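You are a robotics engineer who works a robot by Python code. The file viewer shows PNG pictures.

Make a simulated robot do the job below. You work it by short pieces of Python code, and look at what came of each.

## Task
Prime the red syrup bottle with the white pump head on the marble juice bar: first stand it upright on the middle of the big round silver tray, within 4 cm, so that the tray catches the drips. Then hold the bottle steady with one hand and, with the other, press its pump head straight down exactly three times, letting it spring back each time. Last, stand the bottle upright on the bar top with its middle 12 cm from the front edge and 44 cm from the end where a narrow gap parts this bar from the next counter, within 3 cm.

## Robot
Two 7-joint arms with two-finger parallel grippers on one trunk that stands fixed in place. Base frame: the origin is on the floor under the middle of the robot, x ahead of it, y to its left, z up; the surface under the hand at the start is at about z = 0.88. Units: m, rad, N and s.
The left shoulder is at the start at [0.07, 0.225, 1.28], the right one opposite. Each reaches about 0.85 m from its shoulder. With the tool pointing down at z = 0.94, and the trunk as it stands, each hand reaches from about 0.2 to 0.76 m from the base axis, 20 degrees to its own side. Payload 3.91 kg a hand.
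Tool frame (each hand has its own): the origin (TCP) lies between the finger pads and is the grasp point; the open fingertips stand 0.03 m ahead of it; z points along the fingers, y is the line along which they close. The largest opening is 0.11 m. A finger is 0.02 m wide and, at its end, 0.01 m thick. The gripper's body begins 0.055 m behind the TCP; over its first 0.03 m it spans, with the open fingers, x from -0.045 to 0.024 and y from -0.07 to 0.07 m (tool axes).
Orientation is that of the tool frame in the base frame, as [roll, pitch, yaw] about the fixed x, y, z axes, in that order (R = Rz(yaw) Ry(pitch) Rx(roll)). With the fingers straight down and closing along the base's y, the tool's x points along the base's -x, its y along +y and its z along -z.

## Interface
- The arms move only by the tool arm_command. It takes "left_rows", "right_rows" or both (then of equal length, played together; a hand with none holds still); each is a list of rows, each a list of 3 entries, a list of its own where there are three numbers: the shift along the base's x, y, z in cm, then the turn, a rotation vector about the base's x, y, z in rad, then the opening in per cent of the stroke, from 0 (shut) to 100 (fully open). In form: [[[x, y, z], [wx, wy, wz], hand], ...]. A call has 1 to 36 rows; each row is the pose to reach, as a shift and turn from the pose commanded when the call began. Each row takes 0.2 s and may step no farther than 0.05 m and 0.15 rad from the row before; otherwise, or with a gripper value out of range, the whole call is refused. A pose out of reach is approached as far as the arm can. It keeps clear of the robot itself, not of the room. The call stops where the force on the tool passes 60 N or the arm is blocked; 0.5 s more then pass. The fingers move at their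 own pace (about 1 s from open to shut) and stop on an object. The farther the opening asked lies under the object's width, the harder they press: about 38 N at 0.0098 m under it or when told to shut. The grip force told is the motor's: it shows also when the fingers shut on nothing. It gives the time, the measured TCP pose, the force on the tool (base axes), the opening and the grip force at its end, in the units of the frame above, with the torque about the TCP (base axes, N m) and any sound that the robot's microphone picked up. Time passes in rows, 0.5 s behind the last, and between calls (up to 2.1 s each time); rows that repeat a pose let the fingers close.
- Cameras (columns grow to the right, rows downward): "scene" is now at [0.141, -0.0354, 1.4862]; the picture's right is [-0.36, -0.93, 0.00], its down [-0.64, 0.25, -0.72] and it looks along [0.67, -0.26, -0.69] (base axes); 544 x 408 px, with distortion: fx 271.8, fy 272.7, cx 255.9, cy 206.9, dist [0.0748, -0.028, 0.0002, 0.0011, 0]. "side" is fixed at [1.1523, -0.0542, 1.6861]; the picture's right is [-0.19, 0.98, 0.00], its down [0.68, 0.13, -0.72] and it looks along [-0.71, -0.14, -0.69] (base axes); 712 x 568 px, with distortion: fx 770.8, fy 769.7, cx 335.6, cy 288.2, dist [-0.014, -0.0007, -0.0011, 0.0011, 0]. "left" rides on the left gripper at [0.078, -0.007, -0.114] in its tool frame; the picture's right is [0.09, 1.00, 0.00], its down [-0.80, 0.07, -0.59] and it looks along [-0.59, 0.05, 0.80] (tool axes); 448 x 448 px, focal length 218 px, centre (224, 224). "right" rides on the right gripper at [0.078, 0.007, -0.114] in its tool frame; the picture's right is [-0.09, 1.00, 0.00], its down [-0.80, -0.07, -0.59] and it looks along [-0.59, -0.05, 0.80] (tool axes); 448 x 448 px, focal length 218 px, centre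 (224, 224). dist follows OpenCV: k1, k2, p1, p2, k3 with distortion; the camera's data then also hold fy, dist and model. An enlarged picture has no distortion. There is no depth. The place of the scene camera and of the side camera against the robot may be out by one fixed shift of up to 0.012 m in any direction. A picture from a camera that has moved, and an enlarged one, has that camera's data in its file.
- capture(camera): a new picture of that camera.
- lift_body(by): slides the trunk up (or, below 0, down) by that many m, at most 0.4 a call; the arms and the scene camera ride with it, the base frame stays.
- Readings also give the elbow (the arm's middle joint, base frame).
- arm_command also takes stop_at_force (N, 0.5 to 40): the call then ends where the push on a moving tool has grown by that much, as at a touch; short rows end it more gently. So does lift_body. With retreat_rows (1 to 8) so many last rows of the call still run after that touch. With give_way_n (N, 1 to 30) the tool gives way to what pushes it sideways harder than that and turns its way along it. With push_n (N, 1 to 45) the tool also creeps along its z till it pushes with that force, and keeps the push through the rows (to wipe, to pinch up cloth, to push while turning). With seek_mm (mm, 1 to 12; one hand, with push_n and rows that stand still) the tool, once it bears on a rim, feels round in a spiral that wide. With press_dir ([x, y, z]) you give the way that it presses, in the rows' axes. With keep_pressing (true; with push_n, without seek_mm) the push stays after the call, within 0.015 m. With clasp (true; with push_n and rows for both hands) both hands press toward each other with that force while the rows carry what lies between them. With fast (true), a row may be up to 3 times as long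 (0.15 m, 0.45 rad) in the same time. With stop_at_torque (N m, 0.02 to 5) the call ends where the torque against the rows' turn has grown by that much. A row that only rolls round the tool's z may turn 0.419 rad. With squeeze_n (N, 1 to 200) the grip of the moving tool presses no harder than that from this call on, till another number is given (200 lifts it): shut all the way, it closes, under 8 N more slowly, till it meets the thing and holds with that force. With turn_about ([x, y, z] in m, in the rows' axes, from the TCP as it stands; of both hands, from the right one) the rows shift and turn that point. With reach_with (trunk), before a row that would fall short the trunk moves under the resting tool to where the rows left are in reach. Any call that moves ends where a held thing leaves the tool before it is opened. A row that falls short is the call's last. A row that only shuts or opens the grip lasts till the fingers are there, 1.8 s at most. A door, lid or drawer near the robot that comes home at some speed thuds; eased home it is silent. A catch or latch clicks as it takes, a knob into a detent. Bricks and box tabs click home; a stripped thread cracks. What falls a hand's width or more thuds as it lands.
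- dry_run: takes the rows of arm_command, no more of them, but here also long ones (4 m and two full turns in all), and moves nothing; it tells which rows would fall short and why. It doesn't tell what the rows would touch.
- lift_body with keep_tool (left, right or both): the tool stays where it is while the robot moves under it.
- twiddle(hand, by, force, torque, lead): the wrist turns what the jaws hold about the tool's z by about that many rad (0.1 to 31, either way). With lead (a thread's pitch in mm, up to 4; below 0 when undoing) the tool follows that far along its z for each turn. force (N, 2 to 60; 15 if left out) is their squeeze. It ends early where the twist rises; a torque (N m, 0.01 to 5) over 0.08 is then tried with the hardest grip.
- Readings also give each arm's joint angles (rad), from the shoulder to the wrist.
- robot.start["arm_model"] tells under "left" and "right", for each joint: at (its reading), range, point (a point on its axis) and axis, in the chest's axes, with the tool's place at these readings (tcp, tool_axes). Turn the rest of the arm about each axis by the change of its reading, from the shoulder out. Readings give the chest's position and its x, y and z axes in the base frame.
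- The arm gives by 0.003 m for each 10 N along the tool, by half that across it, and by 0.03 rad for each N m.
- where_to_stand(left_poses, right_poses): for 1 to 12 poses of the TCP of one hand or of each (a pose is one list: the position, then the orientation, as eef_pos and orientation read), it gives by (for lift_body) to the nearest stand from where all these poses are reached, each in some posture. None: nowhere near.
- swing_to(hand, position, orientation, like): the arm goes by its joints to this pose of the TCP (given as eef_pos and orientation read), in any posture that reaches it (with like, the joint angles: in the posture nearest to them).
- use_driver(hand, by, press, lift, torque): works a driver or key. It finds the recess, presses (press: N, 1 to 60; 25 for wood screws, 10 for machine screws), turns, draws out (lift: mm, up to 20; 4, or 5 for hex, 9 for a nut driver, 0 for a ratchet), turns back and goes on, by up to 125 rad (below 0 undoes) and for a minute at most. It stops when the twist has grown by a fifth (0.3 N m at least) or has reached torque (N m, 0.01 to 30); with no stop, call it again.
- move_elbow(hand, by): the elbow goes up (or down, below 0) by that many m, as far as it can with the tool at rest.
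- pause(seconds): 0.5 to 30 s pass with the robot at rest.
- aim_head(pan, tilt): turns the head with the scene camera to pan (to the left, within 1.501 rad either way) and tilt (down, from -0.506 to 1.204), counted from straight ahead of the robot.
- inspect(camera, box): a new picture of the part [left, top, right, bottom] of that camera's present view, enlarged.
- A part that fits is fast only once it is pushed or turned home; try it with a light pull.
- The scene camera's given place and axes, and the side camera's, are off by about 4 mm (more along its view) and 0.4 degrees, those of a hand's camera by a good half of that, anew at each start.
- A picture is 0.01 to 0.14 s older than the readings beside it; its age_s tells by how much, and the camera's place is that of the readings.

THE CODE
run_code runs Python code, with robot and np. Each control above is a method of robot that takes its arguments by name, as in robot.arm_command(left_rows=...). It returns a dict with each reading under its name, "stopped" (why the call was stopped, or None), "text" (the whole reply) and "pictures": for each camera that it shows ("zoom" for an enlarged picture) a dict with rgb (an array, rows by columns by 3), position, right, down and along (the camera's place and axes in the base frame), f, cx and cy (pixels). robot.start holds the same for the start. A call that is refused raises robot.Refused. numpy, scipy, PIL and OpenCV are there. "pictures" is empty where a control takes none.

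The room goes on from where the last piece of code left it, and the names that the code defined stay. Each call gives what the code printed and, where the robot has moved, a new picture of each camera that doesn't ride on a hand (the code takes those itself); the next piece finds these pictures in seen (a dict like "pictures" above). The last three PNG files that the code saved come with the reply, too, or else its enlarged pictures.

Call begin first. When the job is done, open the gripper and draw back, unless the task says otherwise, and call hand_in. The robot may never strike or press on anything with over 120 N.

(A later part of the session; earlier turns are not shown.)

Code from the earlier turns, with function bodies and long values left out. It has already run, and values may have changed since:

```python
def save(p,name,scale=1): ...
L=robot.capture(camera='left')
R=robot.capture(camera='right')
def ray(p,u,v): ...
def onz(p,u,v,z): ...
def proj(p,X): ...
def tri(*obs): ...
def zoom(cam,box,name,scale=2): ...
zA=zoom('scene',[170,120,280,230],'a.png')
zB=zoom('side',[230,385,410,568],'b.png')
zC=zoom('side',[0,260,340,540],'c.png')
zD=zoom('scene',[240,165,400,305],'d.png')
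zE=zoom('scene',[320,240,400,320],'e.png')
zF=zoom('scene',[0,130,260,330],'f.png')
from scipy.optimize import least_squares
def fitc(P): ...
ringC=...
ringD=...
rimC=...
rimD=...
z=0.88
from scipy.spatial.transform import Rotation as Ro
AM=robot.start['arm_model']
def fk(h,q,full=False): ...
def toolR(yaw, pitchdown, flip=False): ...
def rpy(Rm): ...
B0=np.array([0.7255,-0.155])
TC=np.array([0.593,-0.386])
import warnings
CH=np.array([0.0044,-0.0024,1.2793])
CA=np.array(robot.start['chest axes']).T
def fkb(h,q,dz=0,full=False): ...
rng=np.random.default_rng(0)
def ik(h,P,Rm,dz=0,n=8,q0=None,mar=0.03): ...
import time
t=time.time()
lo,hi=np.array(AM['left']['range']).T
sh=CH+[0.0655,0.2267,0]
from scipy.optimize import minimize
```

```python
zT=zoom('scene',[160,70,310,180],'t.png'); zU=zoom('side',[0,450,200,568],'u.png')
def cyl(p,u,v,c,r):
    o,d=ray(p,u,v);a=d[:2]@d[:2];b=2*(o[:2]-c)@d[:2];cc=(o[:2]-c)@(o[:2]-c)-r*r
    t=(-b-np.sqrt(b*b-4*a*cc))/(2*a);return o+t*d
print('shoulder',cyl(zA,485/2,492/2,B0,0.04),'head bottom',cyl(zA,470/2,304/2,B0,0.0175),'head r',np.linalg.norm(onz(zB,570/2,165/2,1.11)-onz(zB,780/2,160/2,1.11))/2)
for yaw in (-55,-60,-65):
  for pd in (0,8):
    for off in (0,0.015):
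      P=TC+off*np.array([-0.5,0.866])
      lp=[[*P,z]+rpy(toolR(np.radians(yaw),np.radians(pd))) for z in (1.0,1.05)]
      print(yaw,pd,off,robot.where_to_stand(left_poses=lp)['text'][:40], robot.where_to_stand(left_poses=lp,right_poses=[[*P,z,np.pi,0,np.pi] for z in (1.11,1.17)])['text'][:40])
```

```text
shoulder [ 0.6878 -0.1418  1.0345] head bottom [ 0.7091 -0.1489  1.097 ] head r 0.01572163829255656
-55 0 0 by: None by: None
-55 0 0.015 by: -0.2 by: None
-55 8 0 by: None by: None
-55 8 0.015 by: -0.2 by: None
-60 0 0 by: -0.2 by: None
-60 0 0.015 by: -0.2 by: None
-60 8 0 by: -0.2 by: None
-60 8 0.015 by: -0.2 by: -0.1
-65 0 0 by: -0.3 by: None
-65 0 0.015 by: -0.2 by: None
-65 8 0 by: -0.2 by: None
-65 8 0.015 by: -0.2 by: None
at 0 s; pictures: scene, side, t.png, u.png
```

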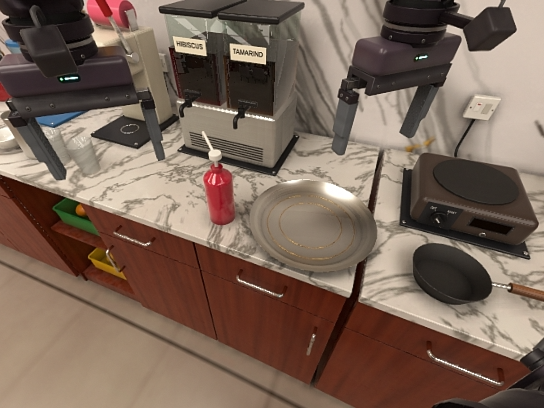

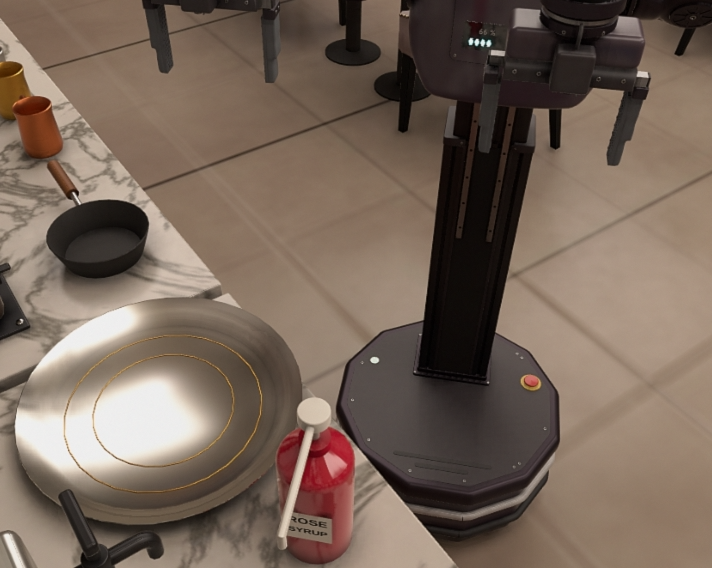

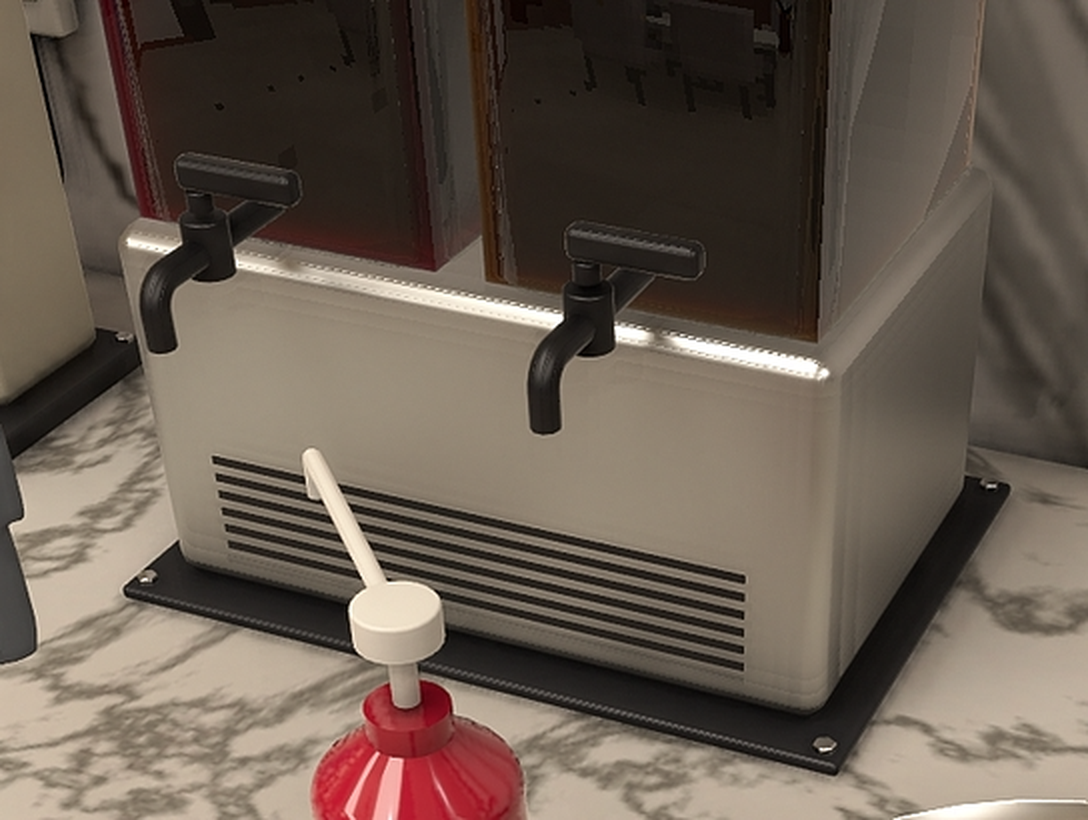

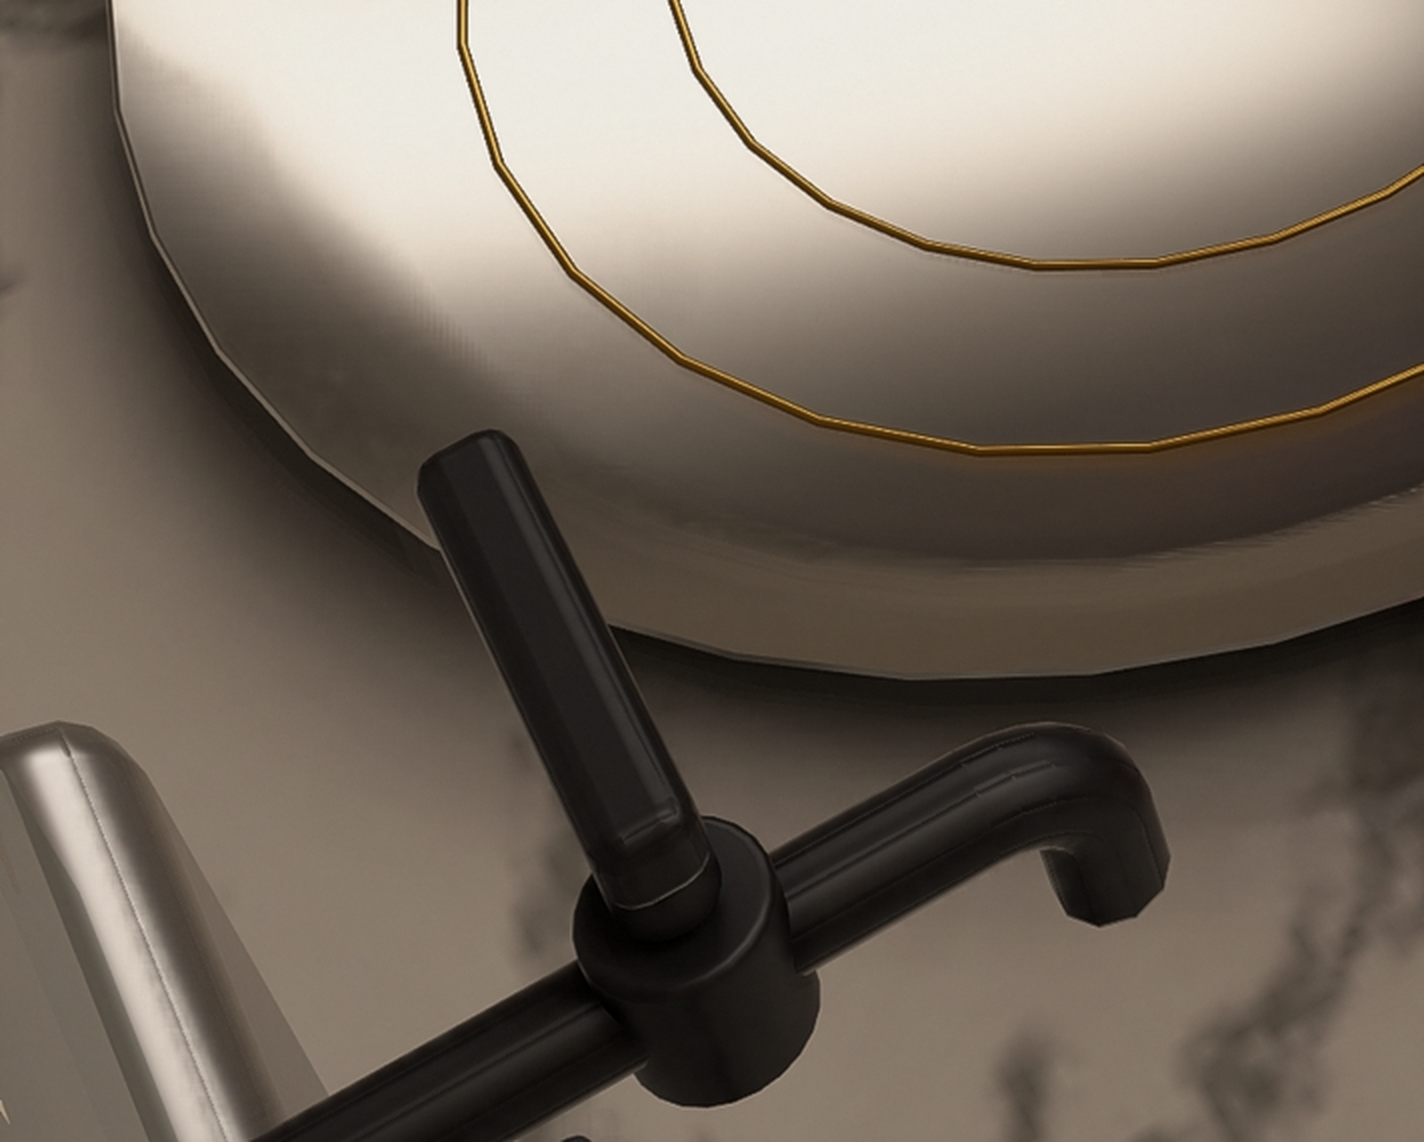

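```python
COR=np.array([0.369,-0.368]);ang=np.radians(45.9);EA=np.array([np.cos(ang),np.sin(ang)]);EI=np.array([np.sin(ang),-np.cos(ang)])
def bar(P): d=np.array(P)[:2]-COR; return np.array([d@EA,d@EI])
tp=tri((zT,545/2,425/2),(zU,1110/2,890/2));print('tap tip',tp,bar(tp[0]))
th=tri((zT,700/2,255/2),(zU,465/2,455/2));print('tap handle',th,bar(th[0]))
print('plate',bar(onz(zT,835/2,770/2,0.888)),bar(onz(zT,125/2,595/2,0.888)))
print('bottle',bar(B0),'spout',bar([0.851,-0.155]),'tray',bar(TC))
qL=np.array([1.6,-0.3,-1.7,0.85,0.1,-0.15,-1.4])
def ikm(h,P,Rm,dz,q0,show=True):
    lo,hi=np.array(AM[h]['range']).T
    def f(q):
        p,R_=fkb(h,q,dz); return np.r_[p-P,0.3*Ro.from_matrix(R_@Rm.T).as_rotvec(),0.0004/(q-lo+0.03),0.0004/(hi-q+0.03)]
    s=least_squares(f,np.clip(q0,lo+1e-3,hi-1e-3),bounds=(lo,hi),max_nfev=60)
    return round(np.linalg.norm(s.fun[:6]),4),s.x
for dz in (-0.1,-0.15,-0.2,-0.25):
  for yaw,pd in ((-60,0),(-60,8),(-63,10)):
    print('L hold',dz,yaw,pd,*ikm('left',np.r_[TC,1.005],toolR(np.radians(yaw),np.radians(pd)),dz,qL))
qR=np.array(robot.start['right_joint angles'])
for dz in (-0.1,-0.15,-0.2):
  for pd in (90,75,60,45):
    print('R press',dz,pd,*ikm('right',np.r_[TC,1.15],toolR(np.radians(-17),np.radians(pd),True),dz,qR))
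```

```text
tap tip (array([ 0.8765, -0.2579,  1.0842]), [0.0019, 0.0019]) [0.4322 0.2878]
tap handle (array([ 0.8708, -0.3252,  1.1487]), [0.0018, 0.0018]) [0.3799 0.3305]
plate [0.3193 0.3559] [0.7344 0.3537]
bottle [0.4011 0.1078] spout [0.4884 0.1979] tray [0.143  0.1734]
L hold -0.1 -60 0 0.0093 [ 1.1466 -0.3841 -1.5552  0.6983  0.1917  0.0057 -1.9547]
L hold -0.1 -60 8 0.0062 [ 1.2332 -0.3782 -1.5711  0.7281  0.0321 -0.074  -1.8642]
L hold -0.1 -63 10 0.0063 [ 1.2632 -0.3779 -1.572   0.7082 -0.0291 -0.0148 -1.843 ]
L hold -0.15 -60 0 0.0035 [ 1.263  -0.3677 -1.5711  0.7632  0.1508 -0.0619 -1.8488]
L hold -0.15 -60 8 0.0025 [ 1.3492 -0.3617 -1.5686  0.7886 -0.0285 -0.1183 -1.7609]
L hold -0.15 -63 10 0.0028 [ 1.3786 -0.3627 -1.571   0.764  -0.0846 -0.0489 -1.7383]
L hold -0.2 -60 0 0.0014 [ 1.3845 -0.3483 -1.5749  0.8225  0.0955 -0.1152 -1.7407]
L hold -0.2 -60 8 0.0015 [ 1.4704 -0.3491 -1.5632  0.83   -0.0945 -0.1411 -1.6508]
L hold -0.2 -63 10 0.0017 [ 1.4991 -0.3518 -1.5694  0.8005 -0.1423 -0.062  -1.6276]
L hold -0.25 -60 0 0.0009 [ 1.5085 -0.3369 -1.5718  0.8552  0.0319 -0.1434 -1.6287]
L hold -0.25 -60 8 0.0013 [ 1.5954 -0.3467 -1.5593  0.8408 -0.1603 -0.1361 -1.5363]
L hold -0.25 -63 10 0.0016 [ 1.6236 -0.351  -1.5717  0.807  -0.1971 -0.0481 -1.5126]
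R press -0.1 90 0.0379 [-0.7315  2.5643  0.6212  1.0979 -1.4526  0.7631  2.1365]
R press -0.1 75 0.001 [-0.6802  2.4961  0.7024  1.2196 -1.3655  0.5474  2.2666]
R press -0.1 60 0.0 [-0.5323  2.3261  0.673   1.5491 -1.1794  0.2491  2.4624]
R press -0.1 45 0.0 [-0.4486  2.1715  0.6437  1.7882 -1.0617 -0.0833  2.5313]
R press -0.15 90 0.0587 [-0.6297  2.5656  0.5877  1.1236 -1.4589  0.7974  2.1334]
R press -0.15 75 0.0097 [-0.624   2.5477  0.6887  1.1357 -1.4321  0.6144  2.1915]
R press -0.15 60 0.0001 [-0.4887  2.3941  0.692   1.444  -1.2517  0.3433  2.4029]
R press -0.15 45 0.0 [-0.3818  2.2382  0.6583  1.7115 -1.1148  0.0261  2.5122]
R press -0.2 90 0.082 [-0.54    2.5656  0.5672  1.1389 -1.4629  0.822   2.131 ]
R press -0.2 75 0.0297 [-0.5445  2.5622  0.6656  1.1177 -1.4514  0.6541  2.1604]
R press -0.2 60 0.0005 [-0.4729  2.4715  0.724   1.2987 -1.3396  0.4262  2.312 ]
R press -0.2 45 0.0 [-0.3449  2.3082  0.691   1.6055 -1.1726  0.1275  2.4695]
at 0 s; pictures: none, as the robot has not moved
```

```python
t=time.time()
P=TC+0.008*np.array([-0.5,0.866])
for pd in (90,80,70,60):
  for yaw,flip in ((-17,True),(-17,False),(-60,True),(30,True),(-107,True),(73,True)):
    r=robot.where_to_stand(right_poses=[[*P,z]+rpy(toolR(np.radians(yaw),np.radians(pd),flip)) for z in (1.11+0.25,1.16+0.25)])
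    print(pd,yaw,flip,r['text'][:30])
print(time.time()-t)
```

```text
90 -17 True by: None
90 -17 False by: None
90 -60 True by: None
90 30 True by: None
90 -107 True by: None
90 73 True by: None
80 -17 True by: 0.1
80 -17 False by: 0.1
80 -60 True by: 0.1
80 30 True by: 0.1
80 -107 True by: None
80 73 True by: None
70 -17 True by: 0.1
70 -17 False by: 0.1
70 -60 True by: 0.1
70 30 True by: 0.1
70 -107 True by: 0.1
70 73 True by: None
60 -17 True by: 0.0
60 -17 False by: 0.0
60 -60 True by: -0.1
60 30 True by: 0.1
60 -107 True by: 0.1
60 73 True by: 0.1
3.3635106086730957
at 0 s; pictures: scene, side
```

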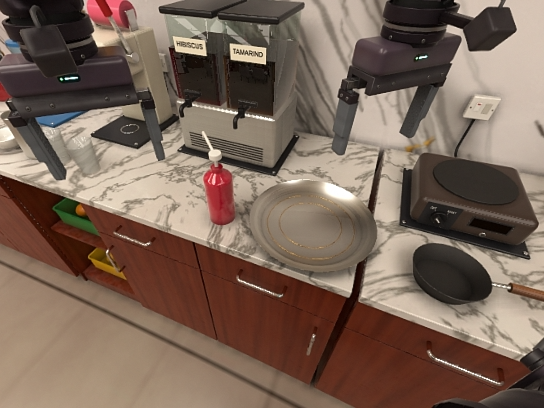

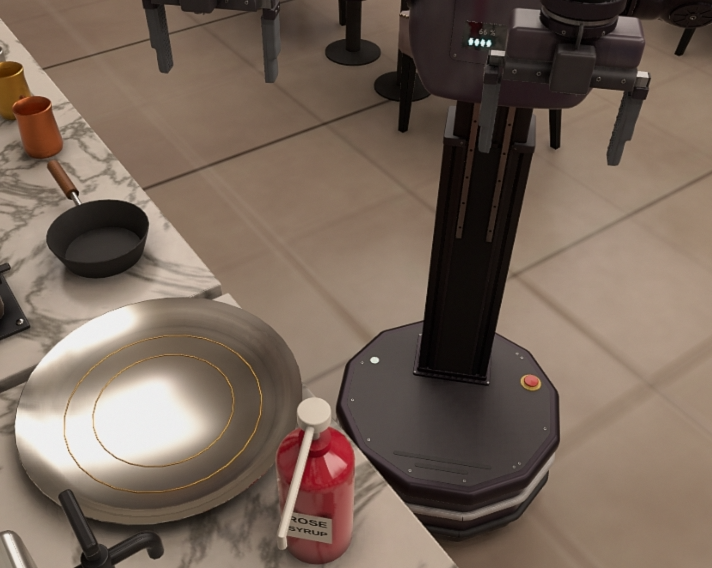

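```python
ST={'r':robot.start}
def upd(r):
    if 'left_eef_pos' in r: ST['r']=r
    return r
def pose(h):
    r=ST['r'];return np.array(r[h+'_eef_pos']),Ro.from_euler('xyz',r[h+'_orientation']).as_matrix()
GRIP={'left':100,'right':100}
def mkrows(h,P=None,Rm=None,g=None,step=0.025,rstep=0.1,rotvec=None,hold=0,d=None):
    p0,R0=pose(h)
    if d is None: d=np.zeros(3) if P is None else np.array(P)-p0
    d=np.array(d,float)
    w=np.zeros(3) if Rm is None else Ro.from_matrix(Rm@R0.T).as_rotvec()
    if rotvec is not None: w=np.array(rotvec,float)
    g=GRIP[h] if g is None else g
    n=int(max(1,np.ceil(np.linalg.norm(d)/step),np.ceil(np.linalg.norm(w)/rstep)))
    rows=[[(d*100*(i+1)/n).tolist(),(w*(i+1)/n).tolist(),g] for i in range(n)]
    return rows+[rows[-1]]*hold
def show(r,hs=('left','right')):
    print('t',r.get('time_s'),'stopped',r.get('stopped'),'chest z',r.get('chest position',[0,0,0])[2])
    for h in hs:
        if h+'_eef_pos' not in r: continue
        Rm=Ro.from_euler('xyz',r[h+'_orientation']).as_matrix();z=Rm[:,2]
        print(' ',h,r[h+'_eef_pos'],'yaw %.1f pd %.1f yz %.3f'%(np.degrees(np.arctan2(z[1],z[0])),np.degrees(-np.arcsin(np.clip(z[2],-1,1))),Rm[2,1]),'F',r[h+'_force'],'T',r[h+'_torque'],'open',r[h+'_opening'],r[h+'_finger_force'],'\n     q',r[h+'_joint angles'],'elb',r[h+'_elbow'])
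    for l in r['text'].split('\n'):
        if not l.startswith(('left_','right_','time_s','trunk travel','chest','head pan')): print('  |',l)
def go(h,P=None,Rm=None,g=None,step=0.025,rstep=0.1,rotvec=None,hold=0,d=None,quiet=False,**kw):
    rows=mkrows(h,P,Rm,g,step,rstep,rotvec,hold,d)
    r=upd(robot.arm_command(**{h+'_rows':rows},**kw))
    if g is not None: GRIP[h]=g
    if not quiet: show(r,(h,))
    return r
def dry(h,*a,**k):
    print(robot.dry_run(**{h+'_rows':mkrows(h,*a,**k)})['text'])
dry('left',rotvec=[0,0,-np.radians(112.5)],rstep=0.14)
r=go('left',rotvec=[0,0,-np.radians(112.5)],rstep=0.14)
r=go('left',rotvec=[0,0,-np.radians(112.5)],rstep=0.14)
RG=toolR(np.radians(-45),np.radians(8))
dry('left',[0.58,-0.01,1.27],RG)
```

```text
every row is in reach
t 4.2 stopped None chest z 1.2791
  left [0.493, 0.0349, 1.2912] yaw 106.0 pd 89.9 yz -0.002 F [-0.1, -0.2, 0.7] T [0.0, 0.0, -0.01] open 0.1098 0.1 
     q [2.655, 0.007, -2.328, 1.398, -1.133, 1.18, 0.824] elb [0.2211, 0.2114, 1.5388]
  | left joints allow a turn about the tool's z of: [4.189, -2.269]
t 7.6 stopped None chest z 1.2798
  left [0.4934, 0.0346, 1.2918] yaw 172.2 pd 89.6 yz 0.005 F [-0.4, -0.2, 0.1] T [0.0, 0.0, 0.04] open 0.1098 0.0 
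     q [2.658, 0.003, -2.34, 1.398, -1.115, 1.19, -1.134] elb [0.2201, 0.2108, 1.5409]
  | left joints allow a turn about the tool's z of: [2.269, -4.363]
every row is in reach
at 8 s; pictures: scene, side
```

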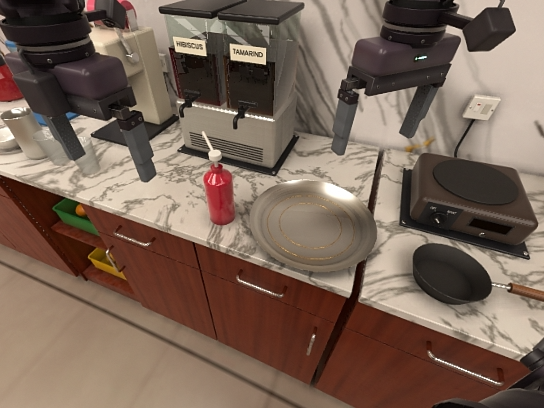

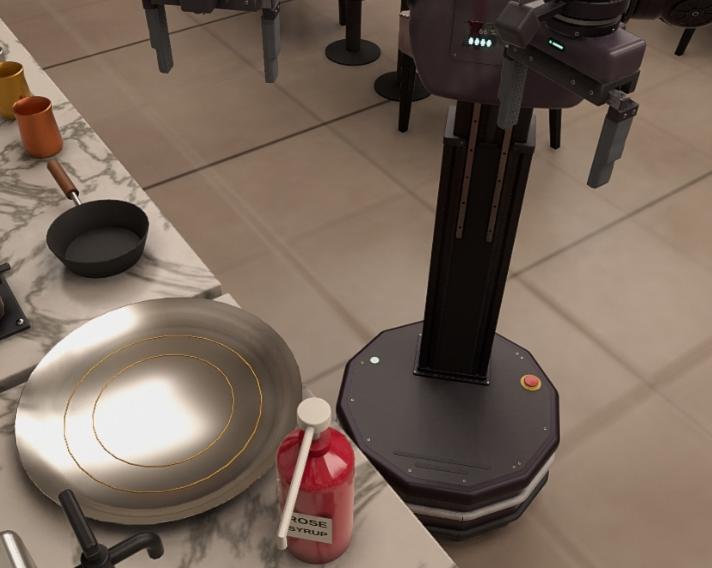

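```python
r=go('left',[0.58,-0.01,1.27],RG)
RP=toolR(np.radians(0),np.radians(58),True)
dry('right',[0.43,-0.47,1.42],RP)
r=go('right',[0.43,-0.47,1.42],RP)
def cap(cam,name=None,s=2):
    p=robot.capture(camera=cam)['pictures'][cam]
    if name: save(p,name,s)
    return p
L1=cap('left','l.png');R1=cap('right','r.png')
```

```text
t 11.6 stopped None chest z 1.2813
  left [0.5799, -0.0107, 1.269] yaw -44.5 pd 7.8 yz 0.007 F [0.9, 0.1, -0.1] T [0.0, 0.04, 0.02] open 0.1098 0.0 
     q [2.129, 0.775, -2.131, 2.03, 0.051, -0.349, -1.21] elb [0.2692, 0.4228, 1.3926]
  | left joints allow a turn about the tool's z of: [1.92, -5.411]
every row is in reach
t 14.3 stopped None chest z 1.2812
  right [0.4272, -0.4692, 1.4202] yaw 0.0 pd 58.0 yz -0.001 F [-0.1, -0.4, 0.5] T [-0.02, -0.01, 0.01] open 0.1098 0.0 
     q [0.3, 2.419, 0.096, 1.564, -1.292, 0.813, 1.841] elb [0.0175, -0.4225, 1.5023]
  | right joints allow a turn about the tool's z of: [1.222, -4.887]
at 14 s; pictures: scene, side, l.png, r.png
```

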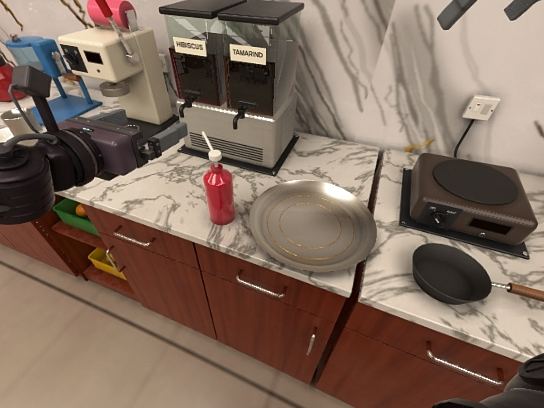

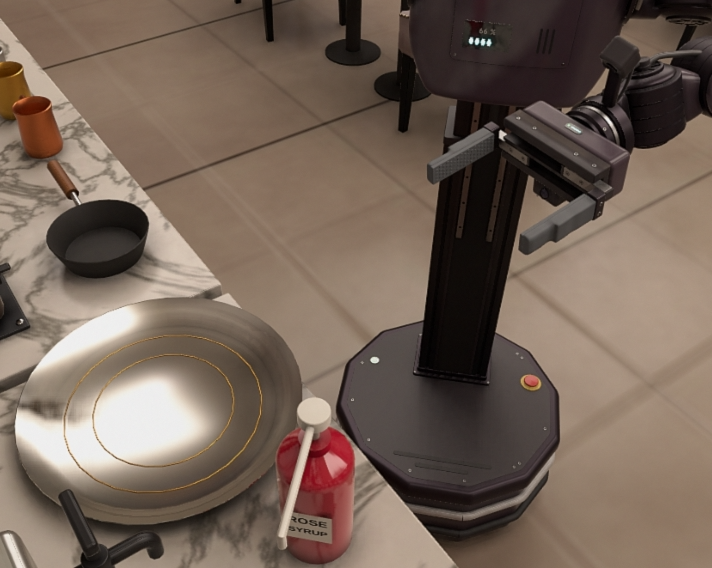

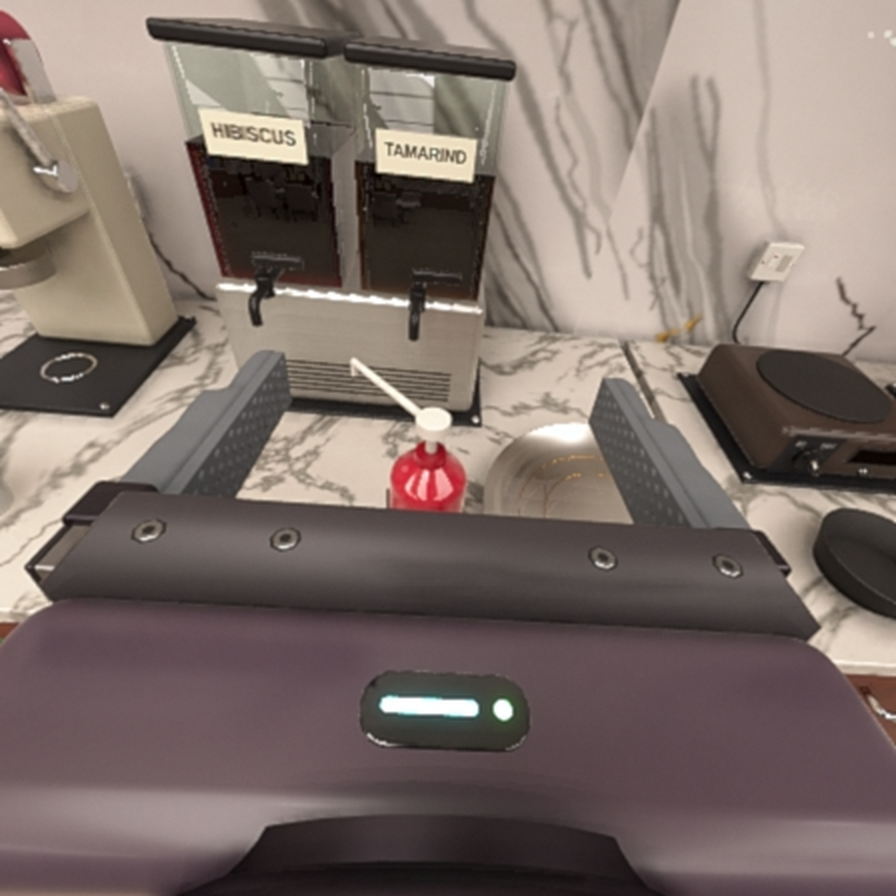

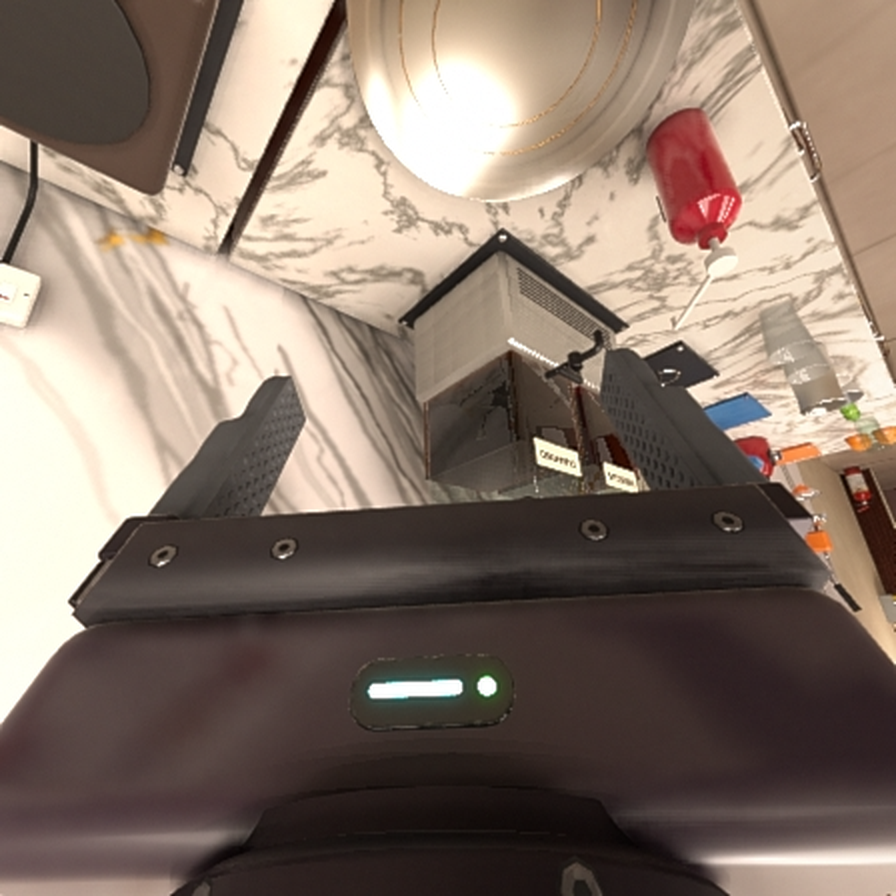

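```python
print('head by hand cams',tri((L1,433/2,417/2),(R1,722/2,262/2)),'spout',tri((L1,353/2,361/2),(R1,675/2,327/2)))
r=upd(robot.lift_body(by=-0.22));show(r)
YG=np.radians(-33);RG=toolR(YG,np.radians(8));DG=np.array([np.cos(YG),np.sin(YG)])
r=go('left',np.r_[B0-0.15*DG,1.04],RG)
L2=cap('left','l.png');R2=cap('right','r.png')
print(proj(L2,[*B0,1.11])*2,proj(R2,[*B0,1.11])*2)
```

```text
head by hand cams (array([ 0.7215, -0.154 ,  1.1004]), [0.002, 0.002]) spout (array([ 0.8492, -0.1548,  1.094 ]), [0.0001, 0.0001])
t 17.6 stopped None chest z 1.0612
  left [0.58, -0.0113, 1.0504] yaw -44.6 pd 7.8 yz 0.007 F [-0.4, -1.3, -0.3] T [0.02, -0.03, 0.0] open 0.1098 0.1 
     q [2.135, 0.771, -2.135, 2.025, 0.051, -0.346, -1.204] elb [0.2689, 0.4244, 1.172]
  right [0.4277, -0.4693, 1.2024] yaw 0.0 pd 58.0 yz -0.001 F [0.6, 0.0, -0.2] T [-0.04, 0.0, 0.0] open 0.1098 0.1 
     q [0.302, 2.429, 0.086, 1.564, -1.278, 0.824, 1.85] elb [0.0207, -0.418, 1.285]
t 18.7 stopped None chest z 1.0598
  left [0.5998, -0.0736, 1.038] yaw -33.1 pd 8.0 yz -0.002 F [0.2, 0.5, -0.3] T [0.01, -0.02, -0.03] open 0.1098 0.2 
     q [2.054, 0.485, -2.014, 1.908, -0.152, -0.682, -1.007] elb [0.3179, 0.3498, 1.1815]
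  | left joints allow a turn about the tool's z of: [2.618, -5.585]
[464.3701  82.4515] [782.6985 445.3027]
at 19 s; pictures: scene, side, l.png, r.png
```

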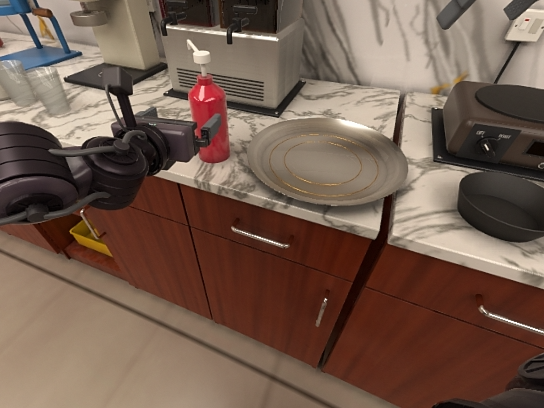

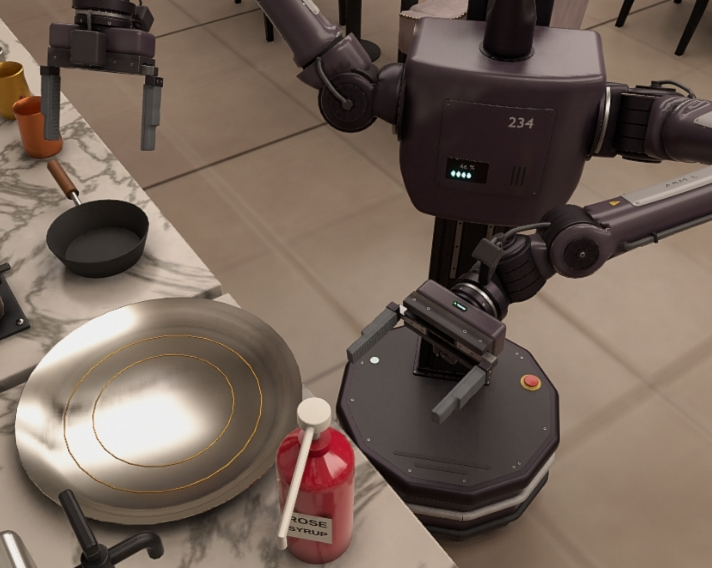

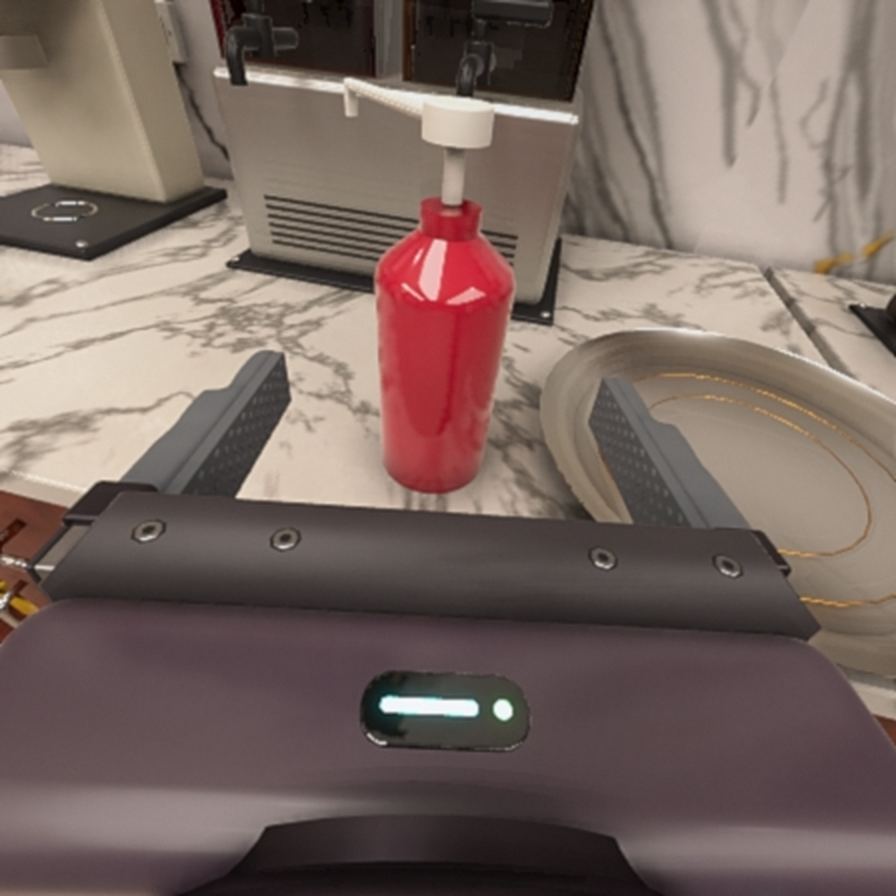

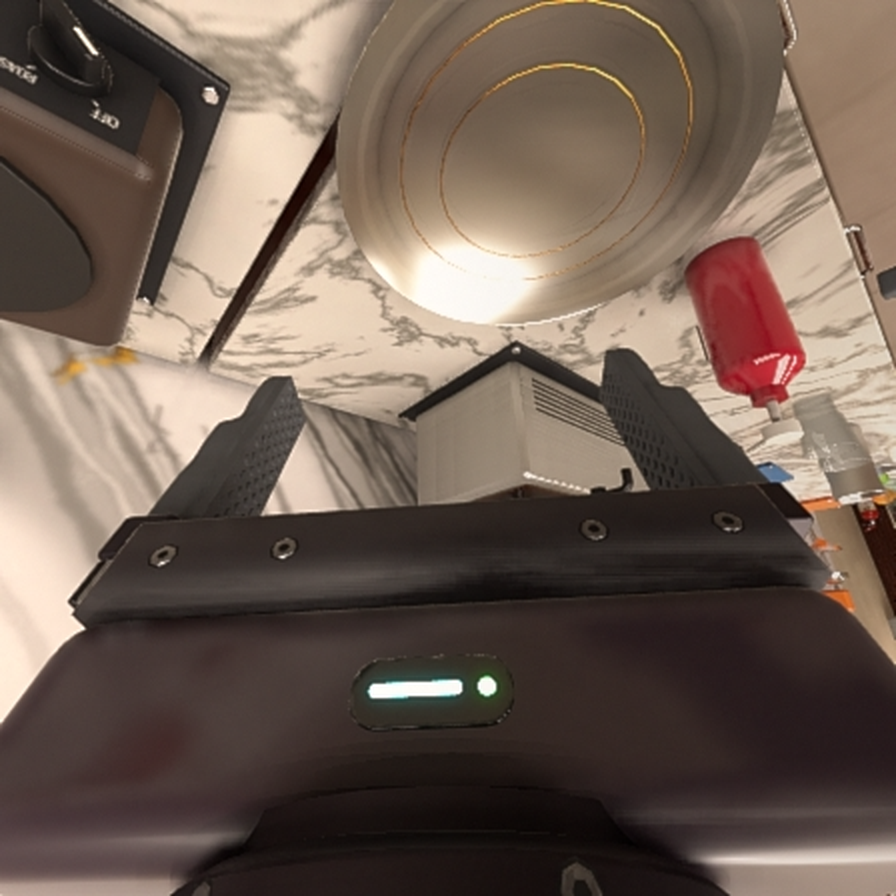

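```python
R0=R['pictures']['right'];L0=L['pictures']['left']
print('head',tri((L1,433/2,417/2),(R1,722/2,262/2),(L2,458/2,103/2),(R2,782/2,436/2)))
print('head L only',tri((L1,433/2,417/2),(L2,458/2,103/2)))
print('neck top',tri((L2,452/2,206/2),(R2,771/2,401/2),(L1,431/2,447/2)))
print('plate screw',tri((L2,546/2,314/2),(R2,516/2,350/2),(L1,476/2,419/2),(R1,502/2,237/2)))
ringR2=[(441,178),(458,120),(505,78),(565,64),(615,78),(643,120),(640,165),(608,215),(560,247),(510,256),(465,238)]
ringR0=[(349,365),(365,325),(415,306),(462,322),(483,365),(468,410),(420,431),(368,410)]
for z in (0.875,0.88,0.885,0.89):
    print(z,fitc([onz(R2,u/2,v/2,z) for u,v in ringR2]),fitc([onz(R0,u/2,v/2,z) for u,v in ringR0]))
    print('  bottom',fitc([onz(L2,u/2,v/2,z) for u,v in [(384,462),(398,483),(430,493),(462,487),(480,468)]]))
z=0.878
print('corner',onz(R0,406/2,169/2,z),bar(onz(R0,406/2,169/2,z)))
print('end',[bar(onz(R2,u/2,v/2,z)) for u,v in [(335,160),(270,268),(211,360)]],[bar(onz(R1,u/2,v/2,z)) for u,v in [(346,25),(229,255)]])
print('front',[bar(onz(R2,u/2,v/2,z)) for u,v in [(790,78),(840,230),(880,350)]],[bar(onz(R1,u/2,v/2,z)) for u,v in [(738,5),(870,335)]],[bar(onz(L0,u/2,v/2,z)) for u,v in [(15,10),(340,330),(520,515)]])
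```

```text
head (array([ 0.7227, -0.1533,  1.1011]), [0.0012, 0.0033, 0.0029, 0.001])
head L only (array([ 0.722 , -0.1516,  1.1034]), [0.0013, 0.0013])
neck top (array([ 0.723 , -0.1535,  1.0619]), [0.0018, 0.0006, 0.0019])
plate screw (array([ 0.8496, -0.3865,  0.8907]), [0.001, 0.0015, 0.001, 0.0007])
0.875 (array([ 0.5962, -0.3823]), np.float64(0.0923), np.float64(0.0009)) (array([ 0.5969, -0.3818]), np.float64(0.0915), np.float64(0.0011))
  bottom (array([ 0.7228, -0.1531]), np.float64(0.0399), np.float64(0.0003))
0.88 (array([ 0.5923, -0.3833]), np.float64(0.0911), np.float64(0.0009)) (array([ 0.5944, -0.3812]), np.float64(0.0906), np.float64(0.0011))
  bottom (array([ 0.7188, -0.1503]), np.float64(0.0392), np.float64(0.0003))
0.885 (array([ 0.5885, -0.3843]), np.float64(0.0898), np.float64(0.0009)) (array([ 0.5919, -0.3806]), np.float64(0.0897), np.float64(0.0011))
  bottom (array([ 0.7147, -0.1475]), np.float64(0.0384), np.float64(0.0003))
0.89 (array([ 0.5846, -0.3854]), np.float64(0.0886), np.float64(0.0009)) (array([ 0.5894, -0.38  ]), np.float64(0.0889), np.float64(0.0011))
  bottom (array([ 0.7106, -0.1447]), np.float64(0.0376), np.float64(0.0003))
corner [ 0.3645 -0.3624  0.878 ] [ 0.0009 -0.0071]
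end [array([-0.0095,  0.2707]), array([-0.0104,  0.4288]), array([-0.0158,  0.6625])] [array([-0.0074,  0.275 ]), array([-0.0153,  0.6779])]
front [array([ 0.2357, -0.0036]), array([0.4567, 0.0044]), array([0.8239, 0.017 ])] [array([ 0.3093, -0.001 ]), array([1.2554, 0.0186])] [array([ 0.0136, -0.0095]), array([ 0.3844, -0.0032]), array([0.7964, 0.014 ])]
at 19 s; pictures: none, as the robot has not moved
```

```python
B0=np.array([0.7228,-0.1533]);TC=np.array([0.593,-0.383]);ZB=0.877;ZG=0.99
r=go('left',np.r_[B0-0.12*DG,ZG+0.005],RG,step=0.015)
r=go('left',np.r_[B0-0.06*DG,ZG+0.002],RG,step=0.012)
L3=cap('left','l.png')
zs=zoom('side',[230,300,480,568],'s.png',1.5)
print([proj(L3,[*(B0+s*0.04*np.array([-DG[1],DG[0]])),ZG])*2 for s in (1,-1)])
```

```text
t 20.0 stopped None chest z 1.0598
  left [0.6221, -0.0873, 0.9961] yaw -33.2 pd 8.0 yz -0.002 F [0.5, -0.6, 0.1] T [0.0, 0.01, 0.0] open 0.1098 0.1 
     q [1.972, 0.393, -2.091, 1.796, -0.007, -0.693, -1.075] elb [0.3352, 0.3259, 1.1634]
  | left joints allow a turn about the tool's z of: [2.443, -5.236]
t 22.2 stopped None chest z 1.0594
  left [0.6708, -0.12, 0.9922] yaw -33.2 pd 8.0 yz -0.002 F [-0.4, 0.3, 0.4] T [0.01, 0.02, -0.01] open 0.1098 0.0 
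     q [1.913, 0.246, -2.079, 1.541, -0.014, -0.592, -1.047] elb [0.3521, 0.2791, 1.1503]
  | left joints allow a turn about the tool's z of: [2.443, -4.538]
[array([351.6233, 325.1491]), array([540.93  , 340.6836])]
at 22 s; pictures: scene, side, l.png, s.png
```

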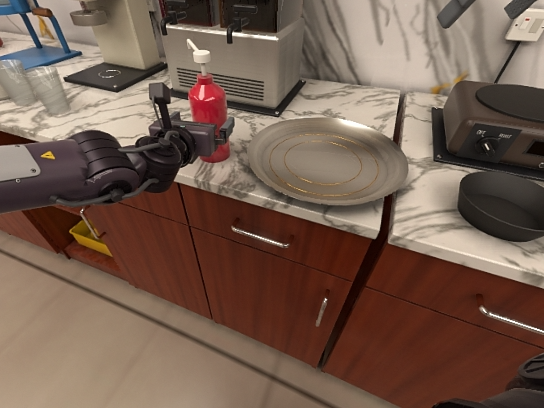

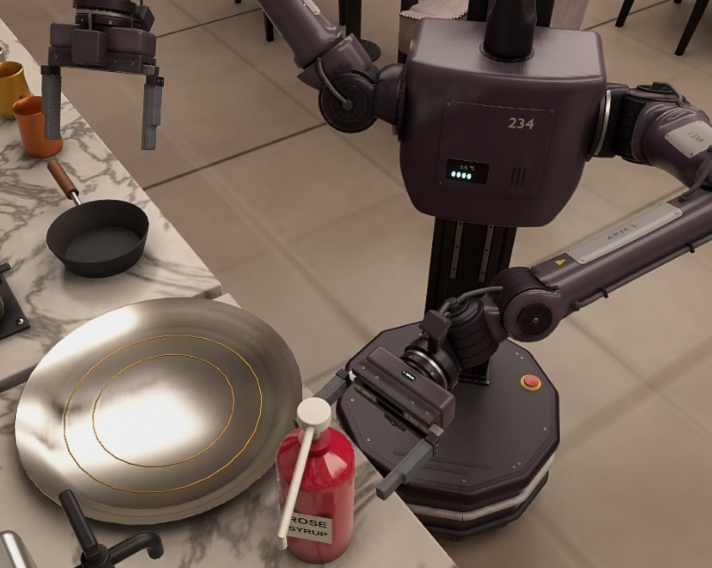

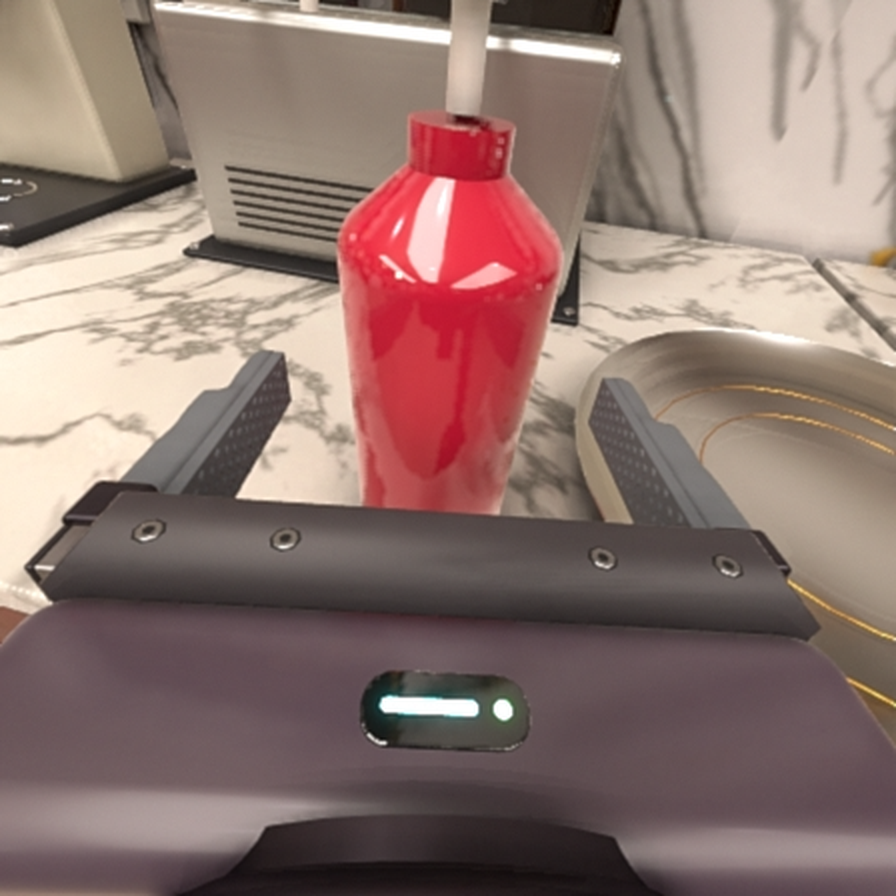

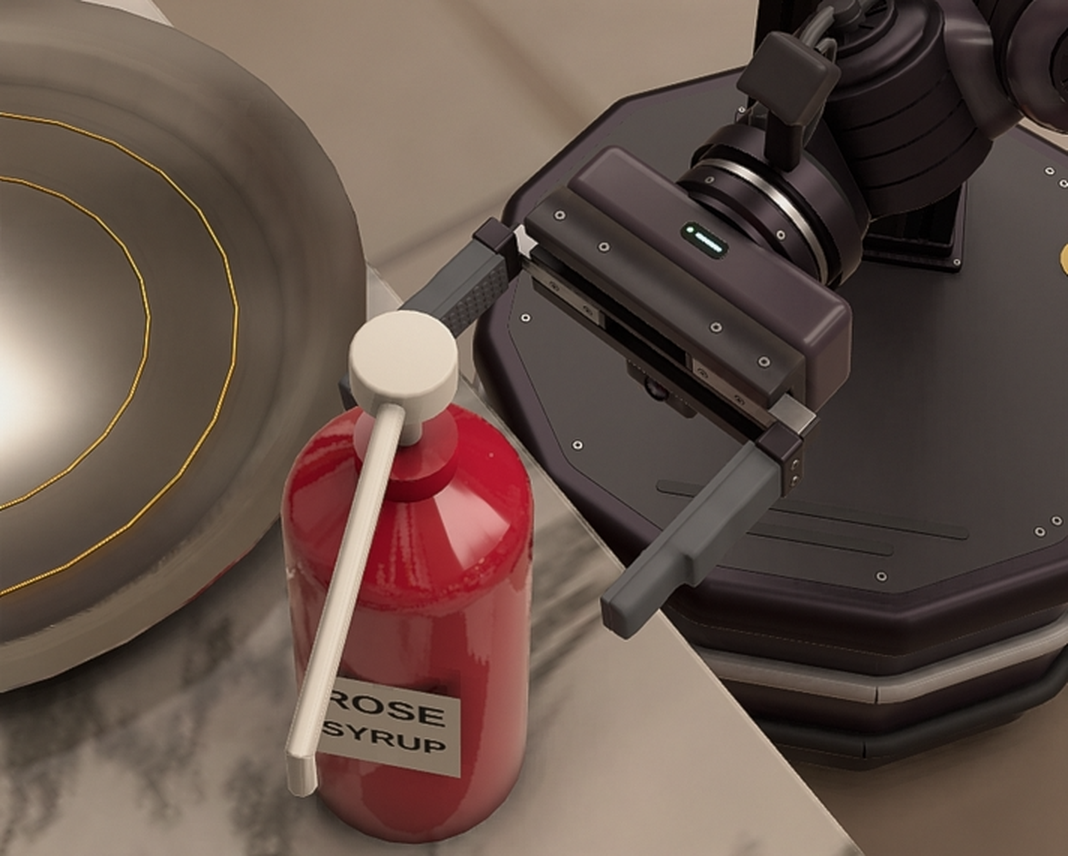

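```python
r=go('left',np.r_[B0-0.002*DG,ZG],RG,step=0.008)
r=go('left',d=[0,0,0],g=85,hold=1)
r=go('left',d=[0,0,0],g=0,hold=5,squeeze_n=30)
L4=cap('left','l.png')
zs2=zoom('side',[230,385,410,568],'s.png',1.5)
```

```text
t 24.1 stopped None chest z 1.0594
  left [0.7218, -0.1515, 0.9916] yaw -32.8 pd 8.1 yz 0.002 F [0.1, 0.1, 0.0] T [0.0, 0.0, 0.01] open 0.1098 0.1 
     q [1.829, 0.084, -2.047, 1.229, -0.035, -0.464, -1.044] elb [0.3622, 0.2301, 1.1303]
  | left joints allow a turn about the tool's z of: [2.443, -4.014]
t 25.1 stopped None chest z 1.0594
  left [0.7233, -0.1519, 0.9907] yaw -32.8 pd 8.1 yz 0.002 F [-0.1, -0.2, 0.1] T [0.03, -0.02, 0.04] open 0.094 0.0 
     q [1.829, 0.086, -2.047, 1.229, -0.037, -0.463, -1.044] elb [0.3622, 0.2301, 1.1303]
  | left joints allow a turn about the tool's z of: [2.443, -4.014]
t 27.3 stopped None chest z 1.0594
  left [0.7228, -0.1519, 0.9909] yaw -32.9 pd 7.8 yz 0.001 F [-0.9, -0.8, 0.5] T [-0.07, -0.14, 0.02] open 0.079 30.4 
     q [1.829, 0.086, -2.051, 1.23, -0.028, -0.466, -1.047] elb [0.3643, 0.2328, 1.1259]
  | left joints allow a turn about the tool's z of: [2.443, -4.014]
at 27 s; pictures: scene, side, l.png, s.png
```

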